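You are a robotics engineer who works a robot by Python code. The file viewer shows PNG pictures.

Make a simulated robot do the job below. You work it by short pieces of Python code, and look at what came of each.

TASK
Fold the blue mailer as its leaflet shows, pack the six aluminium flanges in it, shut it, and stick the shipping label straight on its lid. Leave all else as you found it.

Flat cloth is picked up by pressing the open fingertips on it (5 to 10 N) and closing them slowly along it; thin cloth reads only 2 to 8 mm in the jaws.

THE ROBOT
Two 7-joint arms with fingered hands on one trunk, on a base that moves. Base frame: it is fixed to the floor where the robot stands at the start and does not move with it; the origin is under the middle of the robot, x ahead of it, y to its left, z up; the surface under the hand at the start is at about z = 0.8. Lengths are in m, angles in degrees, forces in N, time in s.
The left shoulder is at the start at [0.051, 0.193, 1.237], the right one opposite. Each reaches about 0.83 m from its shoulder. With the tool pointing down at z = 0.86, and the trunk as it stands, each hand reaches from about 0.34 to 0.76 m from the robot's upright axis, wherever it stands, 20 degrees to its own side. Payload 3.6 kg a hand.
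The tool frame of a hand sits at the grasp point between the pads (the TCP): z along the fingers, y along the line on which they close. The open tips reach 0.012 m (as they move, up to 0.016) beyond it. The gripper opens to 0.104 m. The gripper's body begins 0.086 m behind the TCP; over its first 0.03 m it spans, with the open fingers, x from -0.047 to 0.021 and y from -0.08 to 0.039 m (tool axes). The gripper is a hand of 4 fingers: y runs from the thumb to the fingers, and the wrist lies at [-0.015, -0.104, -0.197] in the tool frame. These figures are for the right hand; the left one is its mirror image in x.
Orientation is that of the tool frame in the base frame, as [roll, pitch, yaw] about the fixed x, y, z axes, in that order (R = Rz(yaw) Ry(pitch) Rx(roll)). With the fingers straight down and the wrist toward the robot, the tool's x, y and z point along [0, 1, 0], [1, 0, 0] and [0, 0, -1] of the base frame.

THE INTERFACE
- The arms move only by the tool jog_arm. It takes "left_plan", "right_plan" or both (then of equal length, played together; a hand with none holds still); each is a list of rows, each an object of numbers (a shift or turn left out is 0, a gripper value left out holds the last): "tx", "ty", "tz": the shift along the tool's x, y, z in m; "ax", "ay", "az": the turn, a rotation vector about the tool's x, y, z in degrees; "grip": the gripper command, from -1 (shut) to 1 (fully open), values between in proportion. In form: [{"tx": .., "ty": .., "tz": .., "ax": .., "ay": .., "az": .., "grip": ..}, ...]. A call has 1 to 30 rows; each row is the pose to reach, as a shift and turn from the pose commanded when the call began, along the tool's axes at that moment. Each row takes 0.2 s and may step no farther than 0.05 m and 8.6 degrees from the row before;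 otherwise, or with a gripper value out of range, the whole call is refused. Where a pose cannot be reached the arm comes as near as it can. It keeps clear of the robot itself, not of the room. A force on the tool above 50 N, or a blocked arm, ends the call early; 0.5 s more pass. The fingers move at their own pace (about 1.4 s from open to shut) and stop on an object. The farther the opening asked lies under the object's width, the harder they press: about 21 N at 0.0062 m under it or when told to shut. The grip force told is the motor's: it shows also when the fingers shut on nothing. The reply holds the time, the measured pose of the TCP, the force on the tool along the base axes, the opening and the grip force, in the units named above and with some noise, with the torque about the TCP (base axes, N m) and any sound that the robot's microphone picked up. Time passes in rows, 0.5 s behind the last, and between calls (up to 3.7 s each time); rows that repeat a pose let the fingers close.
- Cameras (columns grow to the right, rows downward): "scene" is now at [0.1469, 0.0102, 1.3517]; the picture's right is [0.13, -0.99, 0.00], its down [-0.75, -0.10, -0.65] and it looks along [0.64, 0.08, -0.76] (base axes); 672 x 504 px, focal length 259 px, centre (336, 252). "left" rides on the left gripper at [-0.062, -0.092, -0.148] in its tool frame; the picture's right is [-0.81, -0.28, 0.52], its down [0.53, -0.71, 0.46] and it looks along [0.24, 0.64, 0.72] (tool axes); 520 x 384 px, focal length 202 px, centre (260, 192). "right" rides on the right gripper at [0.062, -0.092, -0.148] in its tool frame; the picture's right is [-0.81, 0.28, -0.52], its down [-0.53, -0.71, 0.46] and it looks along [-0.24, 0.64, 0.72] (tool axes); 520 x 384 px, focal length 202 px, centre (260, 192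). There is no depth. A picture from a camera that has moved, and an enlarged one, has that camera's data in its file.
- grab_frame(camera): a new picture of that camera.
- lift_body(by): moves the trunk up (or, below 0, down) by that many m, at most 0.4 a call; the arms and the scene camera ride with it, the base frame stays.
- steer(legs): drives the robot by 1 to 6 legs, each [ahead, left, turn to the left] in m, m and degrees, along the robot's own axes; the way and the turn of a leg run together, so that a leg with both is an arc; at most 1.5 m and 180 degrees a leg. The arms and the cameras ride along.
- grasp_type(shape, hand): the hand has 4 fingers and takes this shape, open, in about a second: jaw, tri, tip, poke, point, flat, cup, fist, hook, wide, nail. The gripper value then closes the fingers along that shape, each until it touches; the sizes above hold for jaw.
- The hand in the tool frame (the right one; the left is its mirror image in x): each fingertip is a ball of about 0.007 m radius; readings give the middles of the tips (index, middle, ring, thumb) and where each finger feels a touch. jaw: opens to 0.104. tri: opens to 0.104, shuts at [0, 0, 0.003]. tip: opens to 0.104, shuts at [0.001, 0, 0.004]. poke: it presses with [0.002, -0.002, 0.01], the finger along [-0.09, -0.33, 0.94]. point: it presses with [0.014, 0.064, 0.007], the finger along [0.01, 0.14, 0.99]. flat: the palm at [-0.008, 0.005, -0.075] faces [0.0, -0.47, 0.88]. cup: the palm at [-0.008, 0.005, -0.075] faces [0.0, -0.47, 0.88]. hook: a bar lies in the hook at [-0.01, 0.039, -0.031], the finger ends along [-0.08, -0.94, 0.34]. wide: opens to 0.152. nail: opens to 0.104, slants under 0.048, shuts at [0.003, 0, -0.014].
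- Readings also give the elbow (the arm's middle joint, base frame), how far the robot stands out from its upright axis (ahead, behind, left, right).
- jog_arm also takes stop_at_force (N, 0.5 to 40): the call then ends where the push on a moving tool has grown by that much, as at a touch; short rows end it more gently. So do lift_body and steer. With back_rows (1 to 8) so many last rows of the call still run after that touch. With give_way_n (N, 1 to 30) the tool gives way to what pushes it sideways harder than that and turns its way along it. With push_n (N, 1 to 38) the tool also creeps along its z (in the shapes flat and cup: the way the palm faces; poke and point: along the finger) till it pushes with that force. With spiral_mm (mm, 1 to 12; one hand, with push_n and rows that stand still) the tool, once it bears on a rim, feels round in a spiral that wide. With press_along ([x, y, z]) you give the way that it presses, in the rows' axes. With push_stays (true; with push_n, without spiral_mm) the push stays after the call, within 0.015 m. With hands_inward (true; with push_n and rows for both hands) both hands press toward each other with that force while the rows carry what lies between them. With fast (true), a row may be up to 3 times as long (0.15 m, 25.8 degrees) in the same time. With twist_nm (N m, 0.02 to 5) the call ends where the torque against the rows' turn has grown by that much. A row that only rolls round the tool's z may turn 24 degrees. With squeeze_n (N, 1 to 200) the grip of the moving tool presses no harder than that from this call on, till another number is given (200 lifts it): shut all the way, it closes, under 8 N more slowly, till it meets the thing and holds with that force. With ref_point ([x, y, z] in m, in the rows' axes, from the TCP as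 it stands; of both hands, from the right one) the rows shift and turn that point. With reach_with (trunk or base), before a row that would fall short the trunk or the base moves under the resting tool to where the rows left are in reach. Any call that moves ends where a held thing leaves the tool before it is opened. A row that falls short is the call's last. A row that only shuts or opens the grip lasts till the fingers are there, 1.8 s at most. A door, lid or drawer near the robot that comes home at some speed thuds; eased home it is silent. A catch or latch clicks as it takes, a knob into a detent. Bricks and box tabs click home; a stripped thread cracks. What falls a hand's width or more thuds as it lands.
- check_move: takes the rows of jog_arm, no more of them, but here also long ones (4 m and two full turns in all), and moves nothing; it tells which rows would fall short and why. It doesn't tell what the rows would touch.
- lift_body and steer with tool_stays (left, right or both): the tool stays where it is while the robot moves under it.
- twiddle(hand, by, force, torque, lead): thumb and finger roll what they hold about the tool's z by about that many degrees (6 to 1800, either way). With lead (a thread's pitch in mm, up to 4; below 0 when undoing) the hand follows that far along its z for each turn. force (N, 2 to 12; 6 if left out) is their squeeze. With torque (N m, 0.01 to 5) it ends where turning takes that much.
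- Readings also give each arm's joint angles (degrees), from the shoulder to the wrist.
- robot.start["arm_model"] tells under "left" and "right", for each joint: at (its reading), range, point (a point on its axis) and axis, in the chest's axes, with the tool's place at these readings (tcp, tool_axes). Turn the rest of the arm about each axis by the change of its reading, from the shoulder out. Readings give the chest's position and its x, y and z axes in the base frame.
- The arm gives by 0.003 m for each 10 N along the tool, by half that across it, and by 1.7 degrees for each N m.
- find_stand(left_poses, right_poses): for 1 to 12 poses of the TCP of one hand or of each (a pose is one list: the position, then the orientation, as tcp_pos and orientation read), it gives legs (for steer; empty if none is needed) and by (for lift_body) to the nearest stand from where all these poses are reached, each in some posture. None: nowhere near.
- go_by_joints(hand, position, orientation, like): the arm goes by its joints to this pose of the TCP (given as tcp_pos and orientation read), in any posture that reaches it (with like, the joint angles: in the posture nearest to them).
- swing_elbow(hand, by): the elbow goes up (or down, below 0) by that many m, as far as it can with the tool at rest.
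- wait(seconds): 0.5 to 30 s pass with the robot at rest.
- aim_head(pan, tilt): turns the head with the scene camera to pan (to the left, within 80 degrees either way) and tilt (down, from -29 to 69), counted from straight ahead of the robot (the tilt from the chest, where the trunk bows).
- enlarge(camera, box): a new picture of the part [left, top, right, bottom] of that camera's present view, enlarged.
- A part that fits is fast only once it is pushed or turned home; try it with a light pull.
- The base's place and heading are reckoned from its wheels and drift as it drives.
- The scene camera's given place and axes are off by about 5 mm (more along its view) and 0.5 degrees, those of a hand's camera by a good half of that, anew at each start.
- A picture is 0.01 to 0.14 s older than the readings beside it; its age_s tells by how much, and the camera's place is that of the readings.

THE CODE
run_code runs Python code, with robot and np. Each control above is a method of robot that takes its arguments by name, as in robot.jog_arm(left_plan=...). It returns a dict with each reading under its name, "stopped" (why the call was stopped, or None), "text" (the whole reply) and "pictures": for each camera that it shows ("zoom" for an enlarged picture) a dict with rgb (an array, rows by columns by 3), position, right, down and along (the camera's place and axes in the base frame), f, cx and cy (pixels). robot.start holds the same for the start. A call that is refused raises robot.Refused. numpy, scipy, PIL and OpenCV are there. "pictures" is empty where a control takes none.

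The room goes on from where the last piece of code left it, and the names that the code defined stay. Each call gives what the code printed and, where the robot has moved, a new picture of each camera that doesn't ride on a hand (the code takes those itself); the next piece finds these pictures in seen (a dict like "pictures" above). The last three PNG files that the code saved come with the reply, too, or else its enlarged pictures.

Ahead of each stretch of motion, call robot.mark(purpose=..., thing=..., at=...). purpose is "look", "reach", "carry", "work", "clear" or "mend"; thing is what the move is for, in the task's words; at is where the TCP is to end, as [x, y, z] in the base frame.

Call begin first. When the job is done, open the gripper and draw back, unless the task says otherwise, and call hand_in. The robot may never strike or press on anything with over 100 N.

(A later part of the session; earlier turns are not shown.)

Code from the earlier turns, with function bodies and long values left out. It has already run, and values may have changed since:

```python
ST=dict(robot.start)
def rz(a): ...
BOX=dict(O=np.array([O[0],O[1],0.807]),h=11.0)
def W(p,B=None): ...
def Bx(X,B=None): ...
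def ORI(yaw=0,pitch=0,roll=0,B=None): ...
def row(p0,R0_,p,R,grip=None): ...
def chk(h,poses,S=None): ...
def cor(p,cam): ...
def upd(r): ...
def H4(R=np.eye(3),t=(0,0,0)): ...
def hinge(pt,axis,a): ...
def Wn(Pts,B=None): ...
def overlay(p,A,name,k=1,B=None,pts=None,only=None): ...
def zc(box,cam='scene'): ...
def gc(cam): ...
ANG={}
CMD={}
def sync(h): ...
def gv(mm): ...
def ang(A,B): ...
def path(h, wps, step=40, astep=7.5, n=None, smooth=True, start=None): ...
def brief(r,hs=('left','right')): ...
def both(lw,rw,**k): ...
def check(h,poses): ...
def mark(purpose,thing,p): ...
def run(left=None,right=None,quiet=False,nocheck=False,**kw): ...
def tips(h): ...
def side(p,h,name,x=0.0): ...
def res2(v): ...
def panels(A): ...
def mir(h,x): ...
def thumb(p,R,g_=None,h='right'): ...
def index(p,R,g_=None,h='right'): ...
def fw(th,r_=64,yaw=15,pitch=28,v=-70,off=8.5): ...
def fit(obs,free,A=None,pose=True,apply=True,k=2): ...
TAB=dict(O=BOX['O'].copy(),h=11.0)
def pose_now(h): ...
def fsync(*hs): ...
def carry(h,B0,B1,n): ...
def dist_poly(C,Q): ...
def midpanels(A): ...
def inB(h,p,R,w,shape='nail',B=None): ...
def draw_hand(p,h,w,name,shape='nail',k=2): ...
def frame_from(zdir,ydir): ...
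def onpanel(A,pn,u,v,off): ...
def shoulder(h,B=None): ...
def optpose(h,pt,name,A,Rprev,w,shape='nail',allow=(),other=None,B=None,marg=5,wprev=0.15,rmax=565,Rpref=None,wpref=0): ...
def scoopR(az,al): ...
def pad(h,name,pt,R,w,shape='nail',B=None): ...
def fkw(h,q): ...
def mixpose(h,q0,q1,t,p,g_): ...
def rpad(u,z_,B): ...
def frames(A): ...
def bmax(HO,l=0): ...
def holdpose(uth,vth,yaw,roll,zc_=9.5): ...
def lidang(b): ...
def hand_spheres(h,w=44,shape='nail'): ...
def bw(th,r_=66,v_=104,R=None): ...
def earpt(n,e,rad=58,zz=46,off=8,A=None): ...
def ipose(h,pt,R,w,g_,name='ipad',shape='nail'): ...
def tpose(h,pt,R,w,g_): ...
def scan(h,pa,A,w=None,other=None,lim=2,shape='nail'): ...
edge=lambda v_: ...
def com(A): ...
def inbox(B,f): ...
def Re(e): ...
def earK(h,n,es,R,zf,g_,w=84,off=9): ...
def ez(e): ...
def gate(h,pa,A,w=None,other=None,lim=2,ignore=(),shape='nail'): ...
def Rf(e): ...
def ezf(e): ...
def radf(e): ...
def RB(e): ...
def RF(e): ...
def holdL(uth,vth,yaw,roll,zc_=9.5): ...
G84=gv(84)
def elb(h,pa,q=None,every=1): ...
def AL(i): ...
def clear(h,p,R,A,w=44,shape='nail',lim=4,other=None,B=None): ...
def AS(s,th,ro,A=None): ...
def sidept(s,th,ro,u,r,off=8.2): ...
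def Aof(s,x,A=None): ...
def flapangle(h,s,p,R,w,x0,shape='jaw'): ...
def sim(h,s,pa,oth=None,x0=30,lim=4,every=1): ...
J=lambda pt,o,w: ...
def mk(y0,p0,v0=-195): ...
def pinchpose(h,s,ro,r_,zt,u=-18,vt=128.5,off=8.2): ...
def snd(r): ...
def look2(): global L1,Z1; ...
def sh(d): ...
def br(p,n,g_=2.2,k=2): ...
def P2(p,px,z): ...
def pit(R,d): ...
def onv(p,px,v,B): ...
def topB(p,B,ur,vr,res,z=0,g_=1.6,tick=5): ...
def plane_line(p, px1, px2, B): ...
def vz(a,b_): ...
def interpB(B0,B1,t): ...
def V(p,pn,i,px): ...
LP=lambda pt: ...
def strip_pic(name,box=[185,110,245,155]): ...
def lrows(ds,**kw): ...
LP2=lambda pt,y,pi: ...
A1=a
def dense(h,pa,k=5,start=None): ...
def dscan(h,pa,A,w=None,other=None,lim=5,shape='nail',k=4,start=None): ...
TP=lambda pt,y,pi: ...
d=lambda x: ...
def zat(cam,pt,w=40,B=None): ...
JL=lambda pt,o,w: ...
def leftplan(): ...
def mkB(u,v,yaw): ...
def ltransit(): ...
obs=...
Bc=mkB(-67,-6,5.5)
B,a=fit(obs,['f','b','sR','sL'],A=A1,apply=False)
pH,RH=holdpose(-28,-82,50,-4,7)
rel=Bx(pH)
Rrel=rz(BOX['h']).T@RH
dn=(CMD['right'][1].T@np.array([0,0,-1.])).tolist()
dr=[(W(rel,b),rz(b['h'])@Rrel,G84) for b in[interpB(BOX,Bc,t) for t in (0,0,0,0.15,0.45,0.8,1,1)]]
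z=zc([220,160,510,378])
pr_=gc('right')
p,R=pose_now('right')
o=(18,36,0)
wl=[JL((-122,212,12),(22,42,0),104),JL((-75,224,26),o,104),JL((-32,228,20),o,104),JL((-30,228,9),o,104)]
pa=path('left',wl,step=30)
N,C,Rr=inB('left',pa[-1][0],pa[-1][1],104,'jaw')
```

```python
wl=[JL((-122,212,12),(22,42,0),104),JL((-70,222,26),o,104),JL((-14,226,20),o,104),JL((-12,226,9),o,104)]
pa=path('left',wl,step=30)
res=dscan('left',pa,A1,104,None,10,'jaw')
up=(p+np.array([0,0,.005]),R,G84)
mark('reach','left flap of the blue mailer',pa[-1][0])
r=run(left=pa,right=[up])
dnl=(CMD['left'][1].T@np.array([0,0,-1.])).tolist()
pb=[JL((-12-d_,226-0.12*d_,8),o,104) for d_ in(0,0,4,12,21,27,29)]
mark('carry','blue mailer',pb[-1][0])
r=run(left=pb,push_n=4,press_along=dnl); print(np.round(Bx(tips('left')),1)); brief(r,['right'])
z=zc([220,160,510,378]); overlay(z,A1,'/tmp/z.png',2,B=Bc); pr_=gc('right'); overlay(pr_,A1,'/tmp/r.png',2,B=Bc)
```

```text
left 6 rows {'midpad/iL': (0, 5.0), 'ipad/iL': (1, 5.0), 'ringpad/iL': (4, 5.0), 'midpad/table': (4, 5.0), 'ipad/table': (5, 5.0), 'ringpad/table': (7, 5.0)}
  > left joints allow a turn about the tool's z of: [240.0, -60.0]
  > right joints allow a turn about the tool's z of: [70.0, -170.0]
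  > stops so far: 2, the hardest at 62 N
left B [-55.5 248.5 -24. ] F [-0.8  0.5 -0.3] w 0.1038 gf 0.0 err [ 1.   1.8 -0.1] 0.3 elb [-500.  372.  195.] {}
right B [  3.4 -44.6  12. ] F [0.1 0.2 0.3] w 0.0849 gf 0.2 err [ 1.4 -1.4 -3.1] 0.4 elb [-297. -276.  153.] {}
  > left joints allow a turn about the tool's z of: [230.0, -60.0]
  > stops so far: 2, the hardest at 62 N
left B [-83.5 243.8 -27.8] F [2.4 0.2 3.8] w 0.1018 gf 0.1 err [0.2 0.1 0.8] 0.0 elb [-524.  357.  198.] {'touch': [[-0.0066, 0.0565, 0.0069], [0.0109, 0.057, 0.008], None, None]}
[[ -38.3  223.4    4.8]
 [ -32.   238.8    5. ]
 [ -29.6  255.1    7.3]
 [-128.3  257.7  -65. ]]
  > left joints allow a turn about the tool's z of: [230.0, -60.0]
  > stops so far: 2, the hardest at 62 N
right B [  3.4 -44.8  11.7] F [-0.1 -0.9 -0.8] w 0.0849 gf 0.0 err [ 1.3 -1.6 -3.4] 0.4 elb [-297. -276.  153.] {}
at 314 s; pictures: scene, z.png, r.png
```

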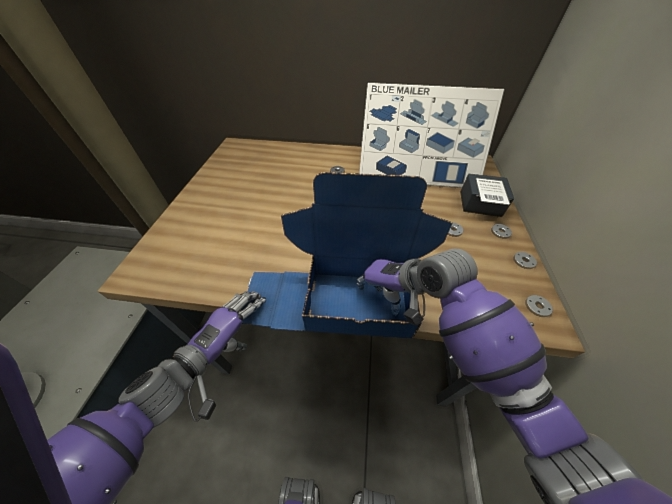

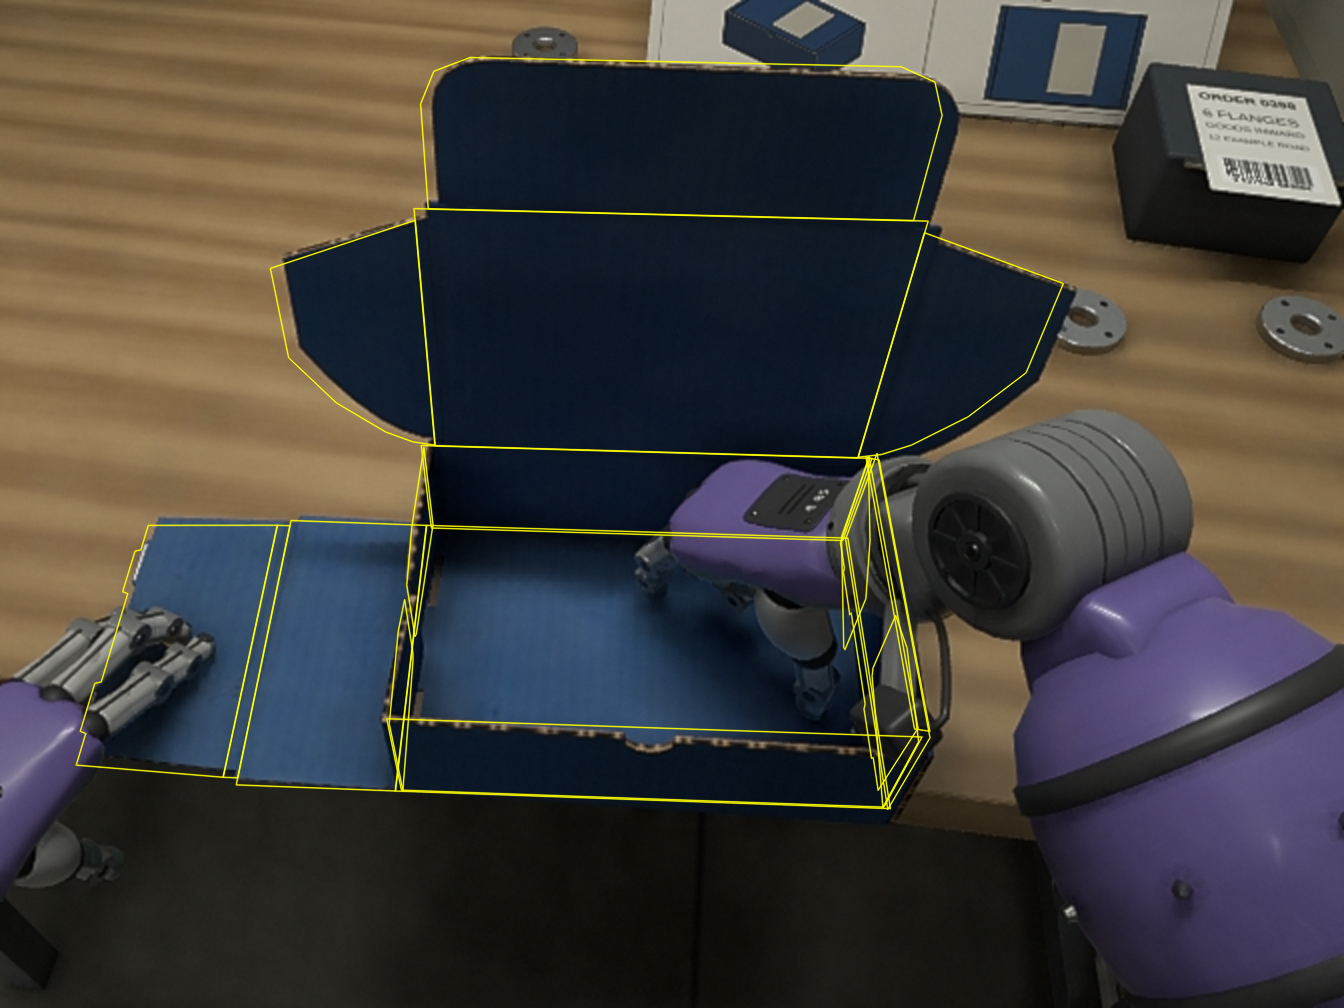

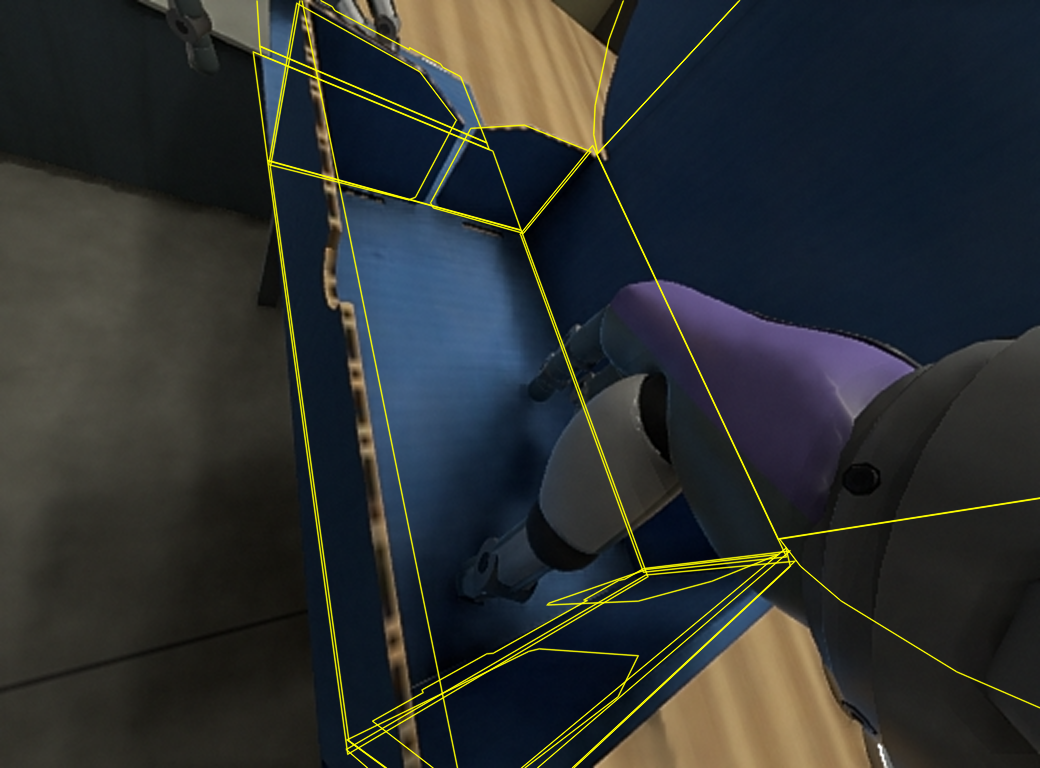

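```python
BOX.update(Bc)
obs=[V(z,'sL',2,(299,516)),V(z,'sL',1,(237,780)),V(z,'iL',10,(158,517)),V(z,'f',2,(385,718)),V(z,'sR',0,(893,821)),V(z,'b',2,(427,446)),
     V(pr_,'b',2,(595,149)),V(pr_,'sR',0,(323,755))]
B,a=fit(obs,[],A=dict(A1,f=90,b=90,sL=0),apply=False); print(Bx(B['O'],TAB)); BOX.update(B)
A1.update(f=90,b=90.5,sL=0,l=-2)
print('overhang',-121-Bx(W((-77.7,195,0)),TAB)[0],np.round(Bx(tips('right')),1),Bx(tips('right'),TAB).round())
p,R=pose_now('right'); dn=(R.T@np.array([0,0,-1.])).tolist()
mark('work','floor of the blue mailer',p-np.array([0,0,.005]))
r=upd(robot.jog_arm(right_plan=[dict(tx=0.004*dn[0],ty=0.004*dn[1],tz=0.004*dn[2])]*5,push_n=28,push_stays=True,press_along=dn)); sync('right'); brief(r,['right'])
Kp,K0,KA,KB,PP=leftplan()
pl0,Rl0=pose_now('left'); CMD['left']=[pl0-np.array([0,0,.001]),Rl0]
wl=[(pl0+rz(BOX['h'])@np.array([-6,0,12])/1000,Rl0,1.),JL((-85,212,19),(19,42,0),104),JL((-104,206,4),(20,46,0),104),JL((-103,200,-28),(20,48,0),104)]
K0=JL((-61,195,-30),(20,48,0),104)
pa=path('left',wl+[K0],step=28)
dscan('left',pa,A1,104,None,12,'jaw'); print(check('left',pa))
N,C,Rr=inB('left',K0[0],K0[1],104,'jaw',TAB); print({str(n):C[N==n][0].round().tolist() for n in('ipad','midpad','ringpad','tpad')})
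```

```text
shift [-2.7 -1.4  0. ] h 14.88 {} res mm [-0.3  0.8 -0.4 -0.1 -0.5  1.6  0.1  0.1 -2.4  0.3  0.9 -1.6  1.1  1.2  0.3  1.1]
[-69.5685  -7.6746   0.    ]
overhang 39.2790761232246 [[ 40.1  -5.5   7.2]
 [ 10.9 -51.7  59.3]
 [ 21.5 -62.8  68.8]
 [-21.7 -82.7   8.8]] [[-29. -10.   7.]
 [-55. -59.  59.]
 [-44. -69.  69.]
 [-86. -92.   9.]]
  > right joints allow a turn about the tool's z of: [60.0, -170.0]
  > stops so far: 2, the hardest at 62 N
right B [  8.4 -40.   10.5] F [-4.8 -1.9 28.5] w 0.0835 gf 0.0 err [0. 0. 0.] 0.0 elb [-316. -249.  153.] {'mean force': [-3.47, -2.28, 25.81], 'touch': [[0.0029, 0.0534, 0.0106], None, None, [0.0031, -0.0582, 0.0089]]}
left 7 rows {'midpad/iL': (1, -0.75), 'ringpad/iL': (5, -0.75), 'ipad/iL': (2, -0.75), 'midpad/table': (4, -0.75), 'ringpad/table': (7, -0.75), 'ipad/table': (4, -0.75), 'ring/iL': (1, 6.0), 'imid/sL': (6, 6.0), 'idist/sL': (8, 5.75), 'imid/rL': (5, 6.0), 'idist/rL': (8, 5.75), 'imid/iL': (5, 6.0), 'idist/iL': (8, 5.75), 'mid/iL': (5, 6.0), 'iprox/iL': (12, 6.0)}
every row is in reach
{'ipad': [-144.0, 183.0, -30.0], 'midpad': [-138.0, 199.0, -30.0], 'ringpad': [-136.0, 216.0, -27.0], 'tpad': [-219.0, 210.0, -118.0]}
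at 316 s; pictures: scene
```

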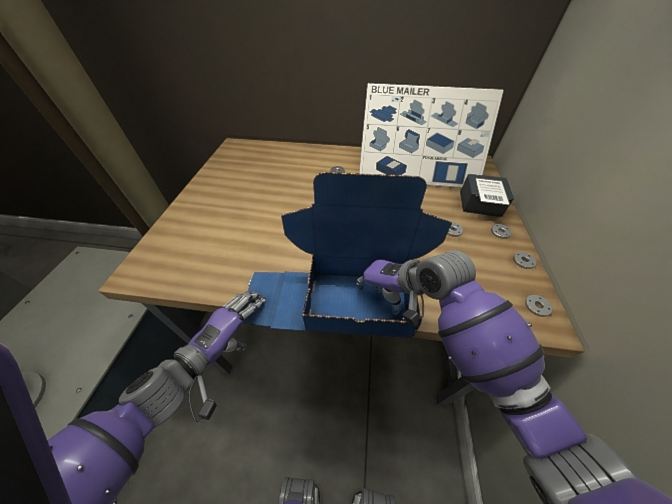

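```python
wl=[(pl0+rz(BOX['h'])@np.array([-6,0,12])/1000,Rl0,1.),JL((-85,212,19),(19,42,0),104),JL((-105,206,3),(20,46,0),104),JL((-103,200,-31),(20,48,0),104)]
K0=JL((-62,195,-34),(20,48,0),104)
pa=path('left',wl+[K0],step=28)
KA=[JL((-60,195,-8),(21,48,0),104),JL((-54,195,15),(23,48,0),104)]+KA[2:]
pb=path('left',KA,start=K0,step=20)
oth=inB('right',*pose_now('right'),84)
A1.update(eFL=88,eBL=88)
ANG.update(A1)
sim('left','L',pb,oth,every=2); print(check('left',pa+pb))
mark('reach','left side wall of the blue mailer',K0[0])
r=run(left=pa); print(ST['left_joint angles'],np.round(Bx(tips('left'))))
z=zc([200,200,440,380]); overlay(z,A1,'/tmp/z.png',1,pts=tips('left'))
```

```text
0 6.0 ring w 104 pad [-61. 195. -15.] th [-134.  228. -103.] wr [-383.  277.   -3.] {}
2 29.0 imid w 104 pad [-53. 194.  20.] th [-124.  231.  -68.] wr [-371.  288.   32.] {}
4 48.0 idist w 104 pad [-49. 187.  56.] th [-120.  226.  -31.] wr [-361.  289.   72.] {}
6 65.0 idist w 104 pad [-47. 170.  88.] th [-121.  217.    8.] wr [-350.  286.  123.] {}
8 76.0 idist w 104 pad [-45. 154. 111.] th [-117.  218.   42.] wr [-319.  300.  177.] {}
10 83.0 ipad w 104 pad [-43. 140. 124.] th [-106.  223.   68.] wr [-273.  313.  223.] {}
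12 89.0 ipad w 104 pad [-38. 126. 132.] th [-86. 225.  88.] wr [-218.  318.  256.] {}
every row is in reach
  > left joints allow a turn about the tool's z of: [190.0, -20.0]
  > stops so far: 2, the hardest at 62 N
left B [-100.   216.1  -77.4] F [-0.2  0.1  0.4] w 0.1036 gf 0.1 err [-1.7  1.5 -1. ] 0.6 elb [-519.  287.  161.] {}
[-11.2, 9.4, 5.2, 87.8, -29.2, 34.8, 33.9] [[ -63.  196.  -37.]
 [ -57.  212.  -37.]
 [ -53.  228.  -33.]
 [-137.  229. -123.]]
at 318 s; pictures: scene, z.png
```

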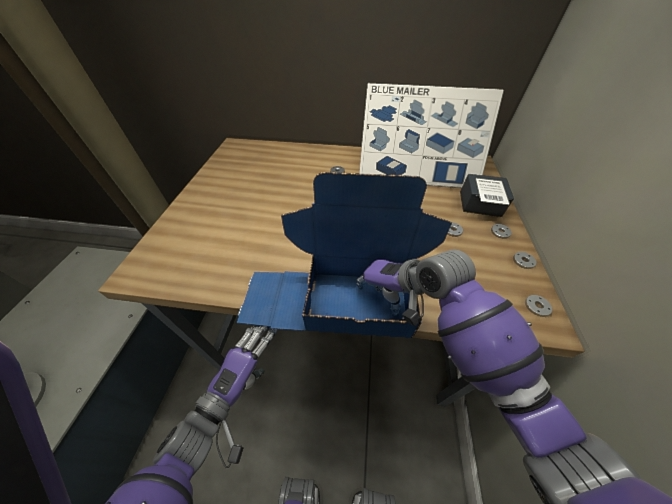

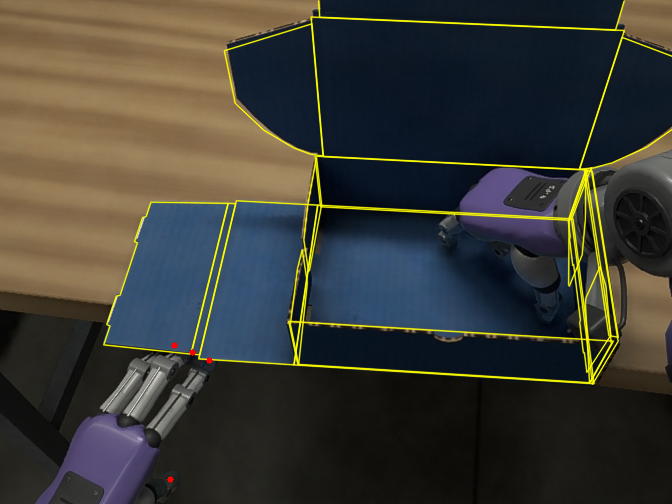

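```python
mark('work','left side wall of the blue mailer',pb[-1][0])
r=run(left=pb); brief(r,['right']); print(ST['left_joint angles'],np.round(Bx(tips('left'))),ST['stands out'])
A=AS('L',90,0)
z=zc([220,160,510,378]); overlay(z,A,'/tmp/z.png',2,pts=tips('left')); pl_=gc('left'); overlay(pl_,A,'/tmp/l.png',2)
```

```text
> left joints allow a turn about the tool's z of: [190.0, -10.0]
  > stops so far: 2, the hardest at 62 N
left B [-58.8 176.9 110.4] F [-0.6  0.7  0.8] w 0.1002 gf 0.2 err [ 0.2 -0.6 -1.4] 0.4 elb [-351.  508.  307.] {'touch': [[-0.0095, 0.064, 0.0083], None, None, None]}
  > left joints allow a turn about the tool's z of: [190.0, -10.0]
  > stops so far: 2, the hardest at 62 N
right B [  9.5 -40.   10.5] F [-1.3 -0.3 25.8] w 0.0804 gf 0.9 err [1.1 0.  0. ] 0.3 elb [-311. -249.  152.] {'touch': [[0.0018, 0.0529, 0.0106], None, None, [0.0032, -0.0577, 0.009]]}
[16.3, 68.0, -20.2, 123.4, 92.3, -30.2, -41.4] [[-38. 125. 129.]
 [-23. 132. 129.]
 [ -9. 141. 132.]
 [-85. 225.  86.]] [0.513, 0.26, 0.555, 0.343]
at 323 s; pictures: scene, z.png, l.png
```

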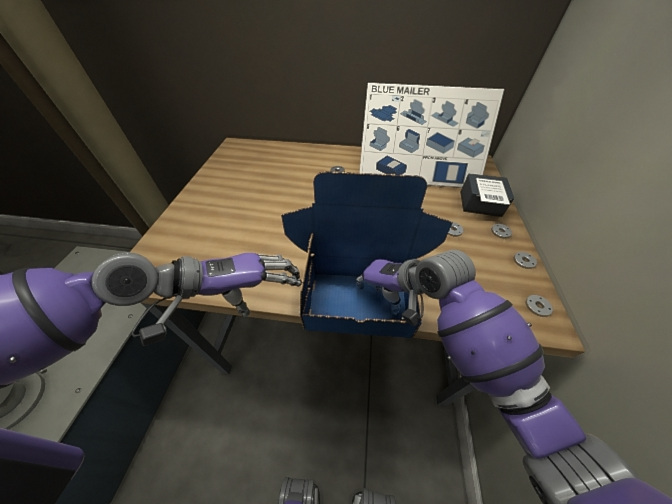

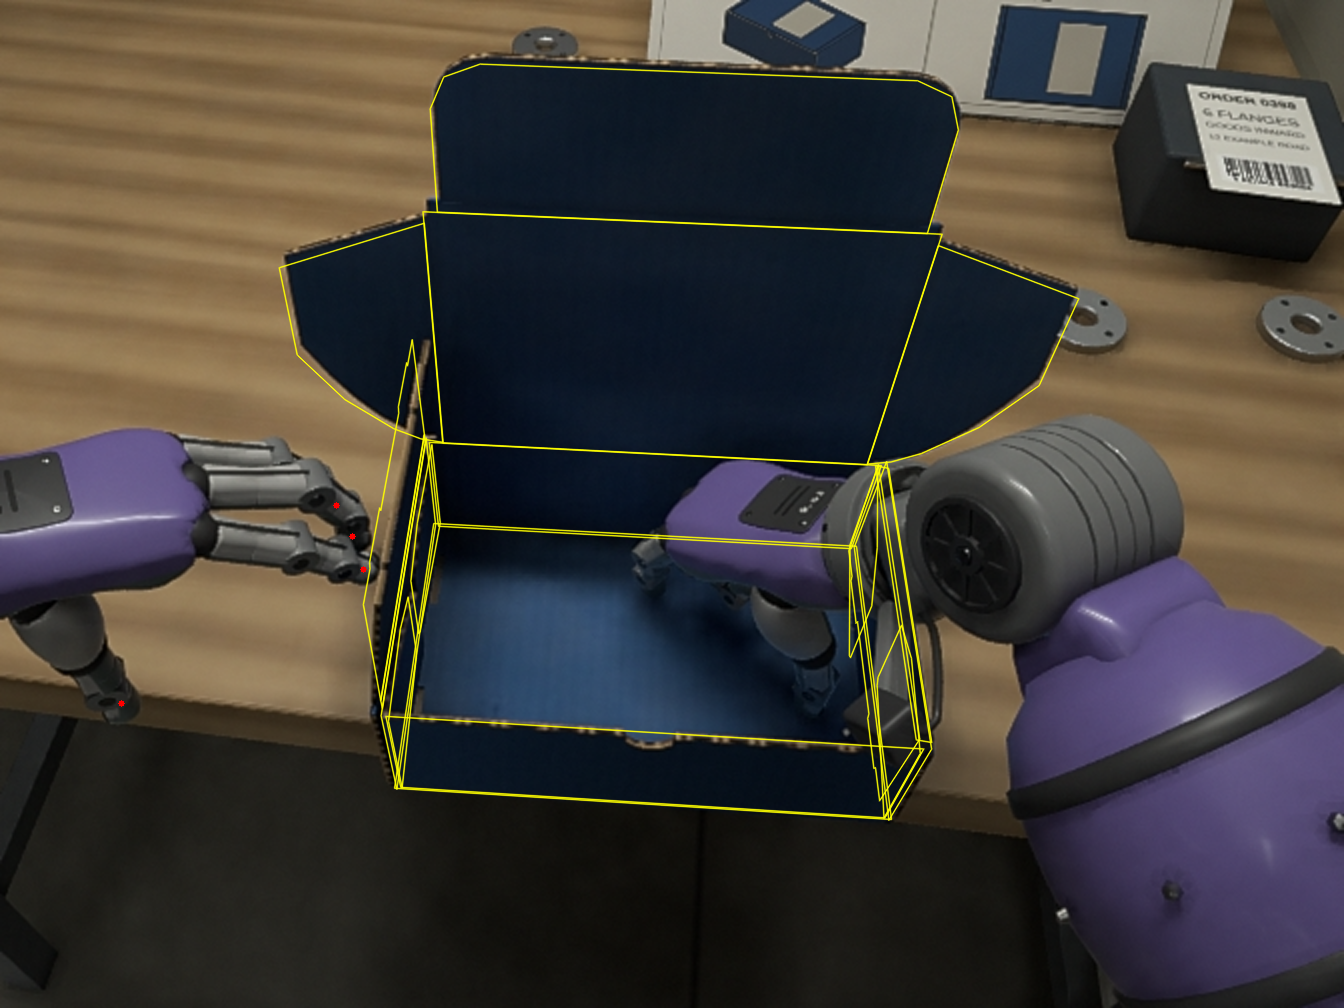

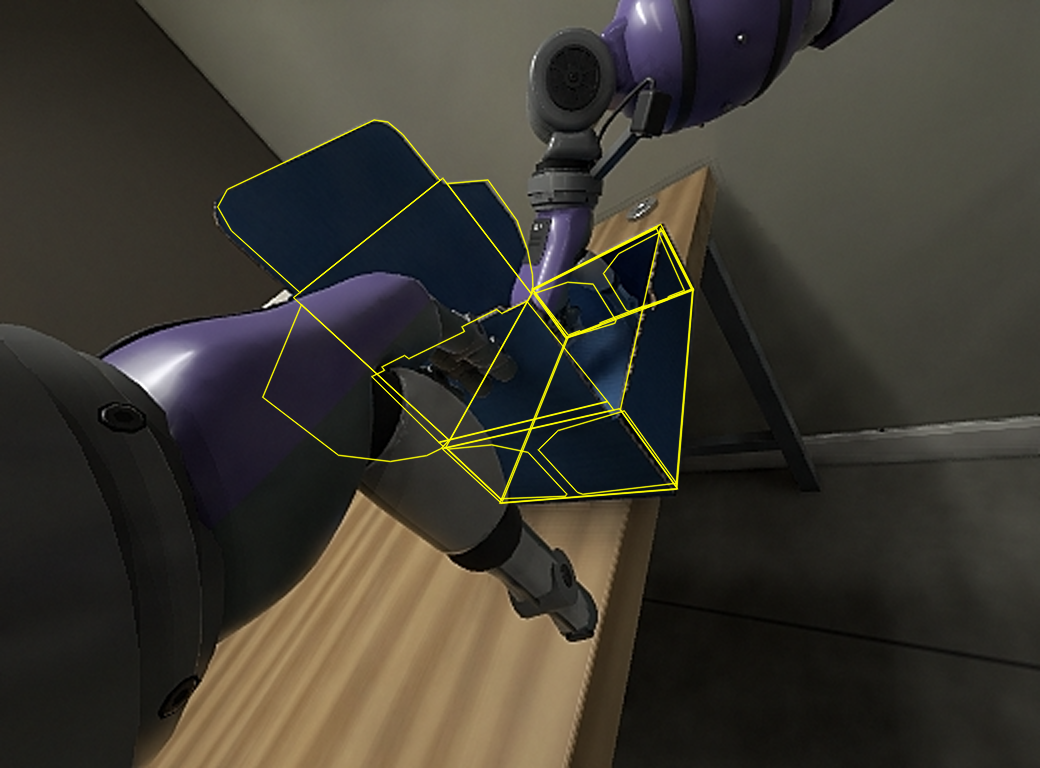

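```python
oth=inB('right',*pose_now('right'),84)
KB=[JL(sidept('L',90,3,-36,49),(66,21,0),104),JL(sidept('L',90,22,-28,50),(78,18,0),100),JL(sidept('L',90,45,-18,50),(88,18,0),88),JL(sidept('L',90,70,-9,50),(90,21,0),74),JL(sidept('L',90,90,-4,50),(90,23,0),62)]
pa=path('left',KB,step=14)
PP=[pinchpose('left','L',ro,r_,zt,u=-2,vt=130 if ro==100 else 128.5)[0] for ro,r_,zt in((100,50,60),(112,50,57),(125,49,54),(138,48,48),(150,47,42),(160,46,37),(170,46,34),(180,46,32))]
sim('left','L',pa+PP,oth,x0=115,lim=8)
print(check('left',pa+PP))
for ro in(60,90,110,130): print(ro,clear('right',*pose_now('right'),AS('L',90,ro),84,lim=25).keys())
print([(round((x[2]+1)*52),Bx(x[0]).round().tolist()) for x in PP])
```

```text
0 95.0 ipad w 103 pad [-35. 121. 132.] th [-70. 225.  92.] wr [-188.  319.  263.] {}
1 105.0 ipad w 101 pad [-30. 111. 133.] th [-54. 218.  96.] wr [-159.  313.  269.] {}
2 115.0 ipad w 98 pad [-26. 102. 131.] th [-40. 208.  97.] wr [-134.  304.  272.] {}
3 124.0 ipad w 93 pad [-22.  93. 128.] th [-28. 196.  95.] wr [-114.  296.  270.] {}
4 134.0 ipad w 88 pad [-18.  85. 124.] th [-17. 183.  92.] wr [-94. 287. 267.] {}
5 144.0 ipad w 82 pad [-14.  78. 118.] th [-11. 170.  87.] wr [-86. 280. 257.] {}
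6 155.0 ipad w 76 pad [-10.  71. 109.] th [ -6. 157.  78.] wr [-79. 274. 245.] {}
7 167.0 ipad w 69 pad [ -7.  66. 100.] th [ -2. 144.  70.] wr [-74. 268. 233.] {}
8 179.0 ipad w 62 pad [-4. 62. 89.] th [  1. 133.  59.] wr [-71. 264. 218.] {'tpad/sL': 7}
9 189.0 ipad w 57 pad [-2. 61. 79.] th [  3. 130.  61.] wr [-68. 243. 235.] {'tpad/eBL': 6, 'tpad/sL': 4}
10 201.0 ipad w 53 pad [-2. 62. 68.] th [  3. 129.  58.] wr [-66. 224. 244.] {'tpad/eFL': 6, 'tpad/eBL': 4, 'tdist/sL': 7, 'tpad/sL': 3}
11 214.0 ipad w 48 pad [-2. 66. 57.] th [  3. 129.  55.] wr [-65. 204. 251.] {'tpad/eFL': 6, 'tpad/eBL': 3, 'tdist/sL': 6, 'tpad/sL': 3}
12 227.0 ipad w 41 pad [-2. 73. 47.] th [  3. 128.  49.] wr [-64. 195. 250.] {'tpad/eFL': 6, 'tdist/eBL': 6, 'tpad/eBL': 3, 'tdist/sL': 5, 'tprox/sL': 7, 'tpad/sL': 3, 'tprox/rL': 7}
13 239.0 ipad w 34 pad [-2. 80. 40.] th [  3. 128.  43.] wr [-64. 194. 246.] {'tdist/eFL': 7, 'tpad/eFL': 6, 'tdist/eBL': 5, 'tpad/eBL': 3, 'tdist/sL': 5, 'tprox/sL': 6, 'tpad/sL': 3, 'tprox/rL': 8}
14 249.0 ipad w 27 pad [-2. 87. 36.] th [  3. 128.  38.] wr [-65. 199. 240.] {'tdist/eFL': 7, 'tpad/eFL': 6, 'tdist/eBL': 5, 'tprox/eBL': 8, 'tpad/eBL': 3, 'tdist/sL': 5, 'tprox/sL': 7, 'tpad/sL': 3}
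15 259.0 ipad w 19 pad [-2. 95. 32.] th [  3. 128.  35.] wr [-64. 195. 240.] {'tdist/eFL': 7, 'tprox/eFL': 8, 'tpad/eFL': 6, 'tdist/eBL': 5, 'tprox/eBL': 6, 'tpad/eBL': 3, 'tdist/sL': 4, 'tprox/sL': 6, 'tpad/sL': 3}
16 269.0 ipad w 12 pad [ -2. 102.  29.] th [  3. 128.  33.] wr [-64. 189. 242.] {'tdist/eFL': 6, 'tprox/eFL': 7, 'tpad/eFL': 6, 'ipad/eFL': 8, 'tpad/eBL': 3, 'tdist/eBL': 4, 'ringpad/eBL': 7, 'tprox/eBL': 5, 'midpad/eBL': 7, 'tpad/sL': 3, 'tdist/sL': 4, 'tprox/sL': 5}
every row is in reach
60 dict_keys(['idist/base', 'tpad/base', 'ipad/base', 'tdist/base', 'imid/base', 'tprox/base', 'ring/b', 'ring/l', 'palm/l', 'tdist/eFR', 'tprox/eFR', 'tdist/sR', 'tprox/sR', 'tbulge/rR', 'tdist/iR', 'tprox/iR', 'tpad/iR', 'tbulge/iR', 'idist/table', 'tpad/table', 'ipad/table', 'tdist/table', 'imid/table', 'tprox/table'])
90 dict_keys(['idist/base', 'tpad/base', 'ipad/base', 'tdist/base', 'imid/base', 'tprox/base', 'ring/b', 'ring/l', 'palm/l', 'tdist/eFR', 'tprox/eFR', 'tdist/sR', 'tprox/sR', 'tbulge/rR', 'tdist/iR', 'tprox/iR', 'tpad/iR', 'tbulge/iR', 'idist/table', 'tpad/table', 'ipad/table', 'tdist/table', 'imid/table', 'tprox/table'])
110 dict_keys(['idist/base', 'tpad/base', 'ipad/base', 'tdist/base', 'imid/base', 'tprox/base', 'ring/b', 'ring/l', 'palm/l', 'tdist/eFR', 'tprox/eFR', 'tdist/sR', 'tprox/sR', 'tbulge/rR', 'tdist/iR', 'tprox/iR', 'tpad/iR', 'tbulge/iR', 'idist/table', 'tpad/table', 'ipad/table', 'tdist/table', 'imid/table', 'tprox/table'])
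130 dict_keys(['idist/base', 'tpad/base', 'ipad/base', 'tdist/base', 'imid/base', 'tprox/base', 'ring/b', 'ring/l', 'palm/l', 'tdist/eFR', 'tprox/eFR', 'tdist/sR', 'tprox/sR', 'tbulge/rR', 'tdist/iR', 'tprox/iR', 'tpad/iR', 'tbulge/iR', 'idist/table', 'tpad/table', 'ipad/table', 'tdist/table', 'imid/table', 'tprox/table'])
[(57, [4.0, 96.0, 74.0]), (53, [4.0, 95.0, 67.0]), (48, [4.0, 97.0, 60.0]), (41, [4.0, 100.0, 52.0]), (34, [4.0, 104.0, 45.0]), (27, [4.0, 107.0, 40.0]), (19, [4.0, 111.0, 37.0]), (12, [4.0, 115.0, 34.0])]
at 323 s; pictures: scene
```

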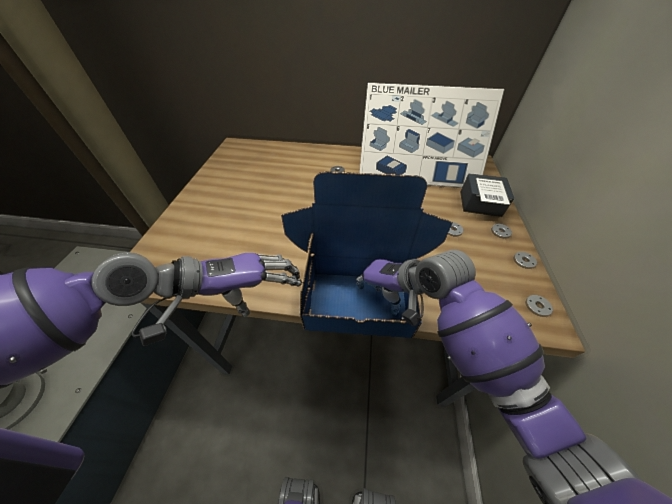

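```python
mark('work','left inner wall of the blue mailer',PP[-1][0])
r=run(left=pa+PP[:6]); snd(r); brief(r,['right']); print(ST['left_joint angles'],np.round(Bx(tips('left'))),ST['stands out'])
A=AS('L',90,160)
z=zc([280,230,420,335]); overlay(z,A,'/tmp/z.png',2,pts=tips('left')); pl_=gc('left'); br(pl_,'/tmp/l.png',2.5,2); pr_=gc('right'); br(pr_,'/tmp/r.png',2.5,2)
```

```text
> left joints allow a turn about the tool's z of: [140.0, -170.0]
  > stops so far: 2, the hardest at 62 N
left B [  3.3 107.7  37.2] F [ 0.4 -2.4 -0.5] w 0.0508 gf 4.3 err [-0.7  0.5 -3.2] 0.5 elb [-203.  385.  236.] {'touch': [[-0.0064, 0.0303, 0.0072], [0.0108, 0.0307, 0.0077], [0.0275, 0.0284, 0.0037], None]}
SOUND: []
  > left joints allow a turn about the tool's z of: [140.0, -170.0]
  > stops so far: 2, the hardest at 62 N
right B [  9.7 -40.   10.4] F [-1.5  0.4 28.9] w 0.0805 gf 0.0 err [ 1.3 -0.  -0.1] 0.3 elb [-311. -250.  151.] {'touch': [[0.0024, 0.0531, 0.0096], None, None, [0.0035, -0.0586, 0.009]]}
[57.5, 37.6, -48.4, 93.7, 77.4, -70.8, -51.0] [[ -2.  72.  32.]
 [ 14.  71.  32.]
 [ 31.  76.  36.]
 [  3. 136.  36.]] [0.514, 0.26, 0.445, 0.343]
at 328 s; pictures: scene, z.png, l.png, r.png
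```

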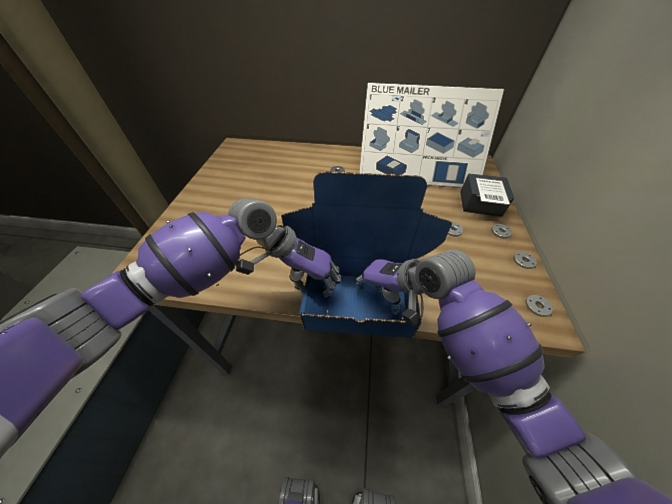

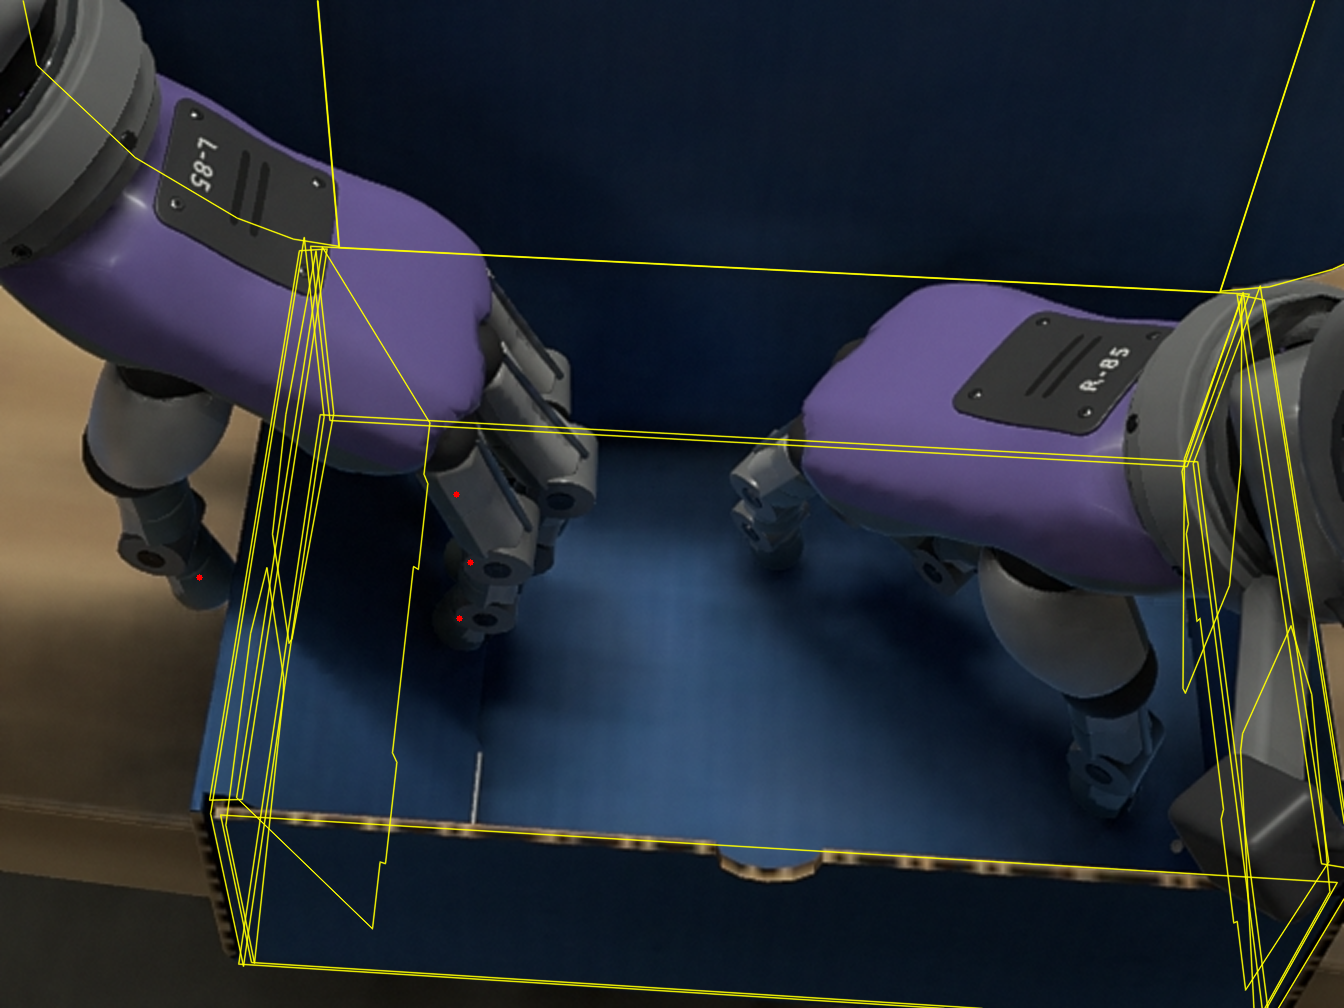

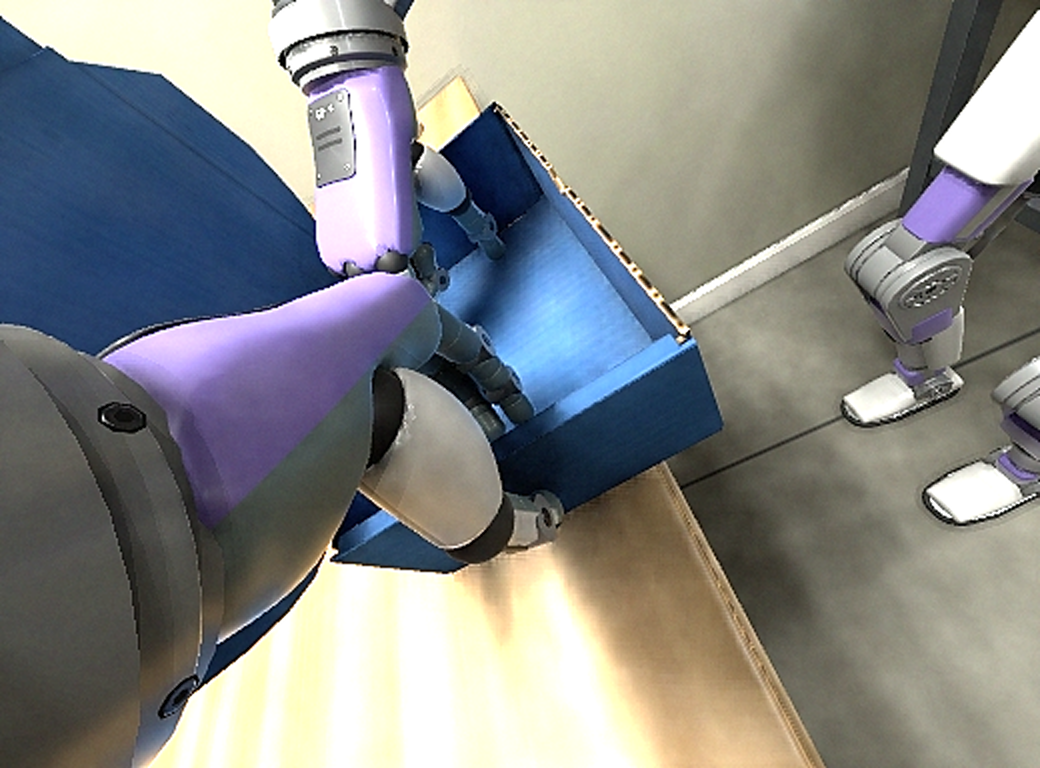

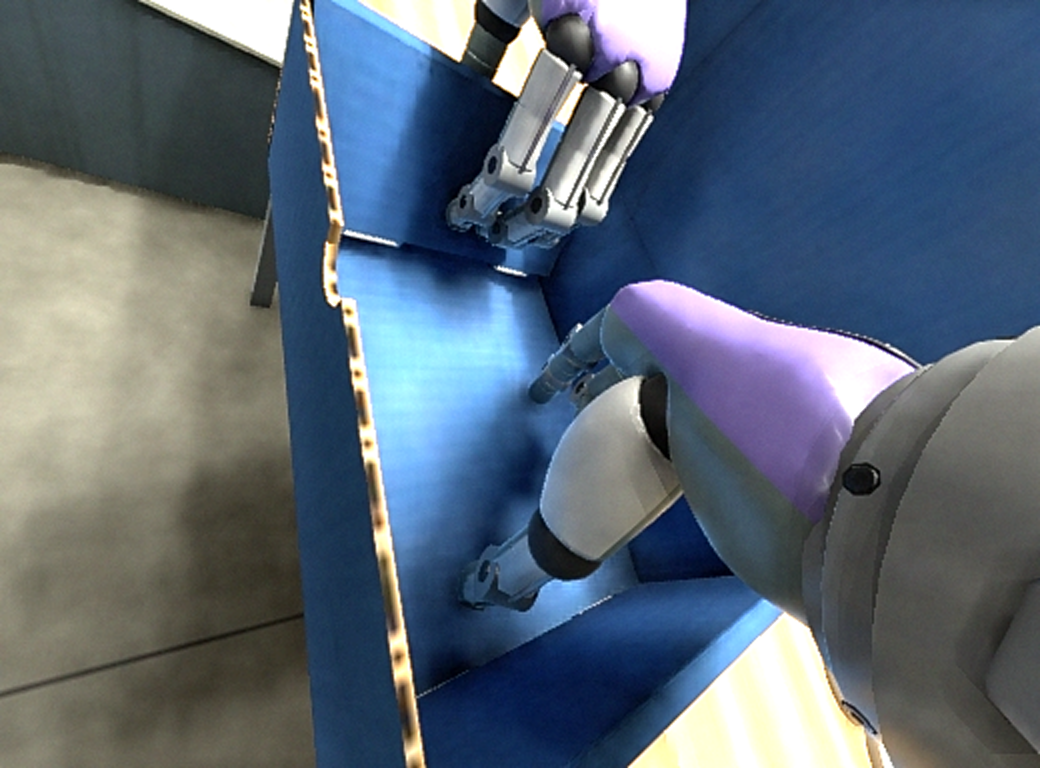

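```python
q=zc([322,155,362,185],'left'); br(q,'/tmp/q.png',3,1)
q2=zc([155,255,200,288],'left'); br(q2,'/tmp/q2.png',4,1)
print([l for l in r['text'].split('\n') if 'left' in l][:12])
```

```text
['left_tcp_pos: [0.3894, 0.2682, 0.8402]', 'left_orientation: [-178.1, 0.3, 14.6]', 'left_contact_force: [1.0, -2.2, -0.5]', 'left_ft_torque: [0.0, -0.01, -0.02]', 'left_grip_width: 0.0508', 'left_finger_force: 4.3', 'left_shape: jaw', 'left_fingertips: [[-0.0051, 0.0355, 0.0044], [0.0105, 0.0369, 0.0038], [0.0275, 0.0318, 0.0], [-0.0005, -0.0278, 0.0023]]', 'left_touch: [[-0.0064, 0.0303, 0.0072], [0.0108, 0.0307, 0.0077], [0.0275, 0.0284, 0.0037], -]', 'left_joint angles: [57.5, 37.6, -48.4, 93.7, 77.4, -70.8, -51.0]', 'left_elbow: [0.1185, 0.4834, 1.039]', "left joints allow a turn about the tool's z of: [140.0, -170.0]"]
at 328 s; pictures: q.png, q2.png
```

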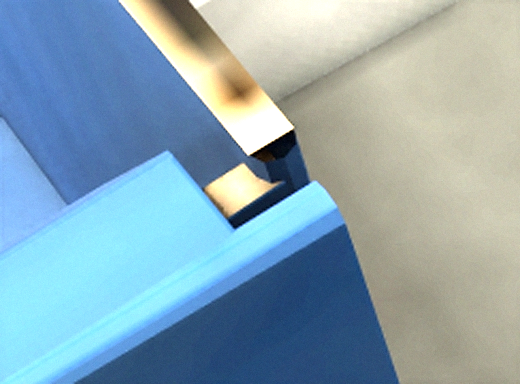

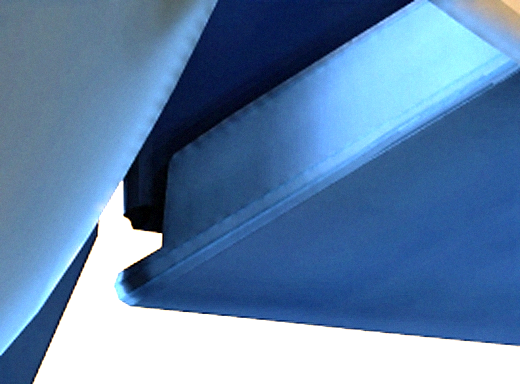

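```python
fin=(W((4,115,28)),ORI(-90,0,0),-1)
r=run(left=[(PP[6][0],PP[6][1],gv(22)),(W((4,114,31)),ORI(-90,1,0),gv(12)),fin,fin],squeeze_n=14); snd(r); brief(r,['right']); print(np.round(Bx(tips('left')),1))
q=zc([312,145,372,190],'left'); br(q,'/tmp/q.png',3,1)
q2=zc([155,245,215,290],'left'); br(q2,'/tmp/q2.png',4,1)
q3=zc([165,70,285,160],'right'); br(q3,'/tmp/q3.png',3,2)
```

```text
STOPPED: stopped in row 4 (left hand): the held thing left the tool; the commanded pose is now the measured one
  > left joints allow a turn about the tool's z of: [140.0, -180.0]
  > stops so far: 2, the hardest at 62 N
  > stopped in row 4 (left hand): the held thing left the tool; the commanded pose is now the measured one
left B [  4.1 113.8  27.6] F [ 0.5 -3.2  0.6] w 0.0305 gf 10.2 err [ 0.1 -0.5  0.2] 0.0 elb [-214.  390.  235.] {'touch': [[-0.006, 0.0164, 0.0046], [0.0108, 0.0163, 0.0053], None, [-0.001, -0.0084, 0.001]]}
SOUND: []
STOPPED: stopped in row 4 (left hand): the held thing left the tool; the commanded pose is now the measured one
  > left joints allow a turn about the tool's z of: [140.0, -180.0]
  > stops so far: 2, the hardest at 62 N
  > stopped in row 4 (left hand): the held thing left the tool; the commanded pose is now the measured one
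right B [  9.7 -40.   10.4] F [-0.6  1.1 29. ] w 0.0805 gf 0.3 err [ 1.3 -0.  -0.1] 0.3 elb [-311. -250.  151.] {'touch': [[0.0021, 0.0532, 0.0103], None, None, [0.0025, -0.0582, 0.0087]]}
[[ -1.1  91.9  25.3]
 [ 15.   90.6  25.3]
 [ 31.2  89.4  28. ]
 [  2.3 129.2  27.2]]
at 329 s; pictures: scene, q.png, q2.png, q3.png
```

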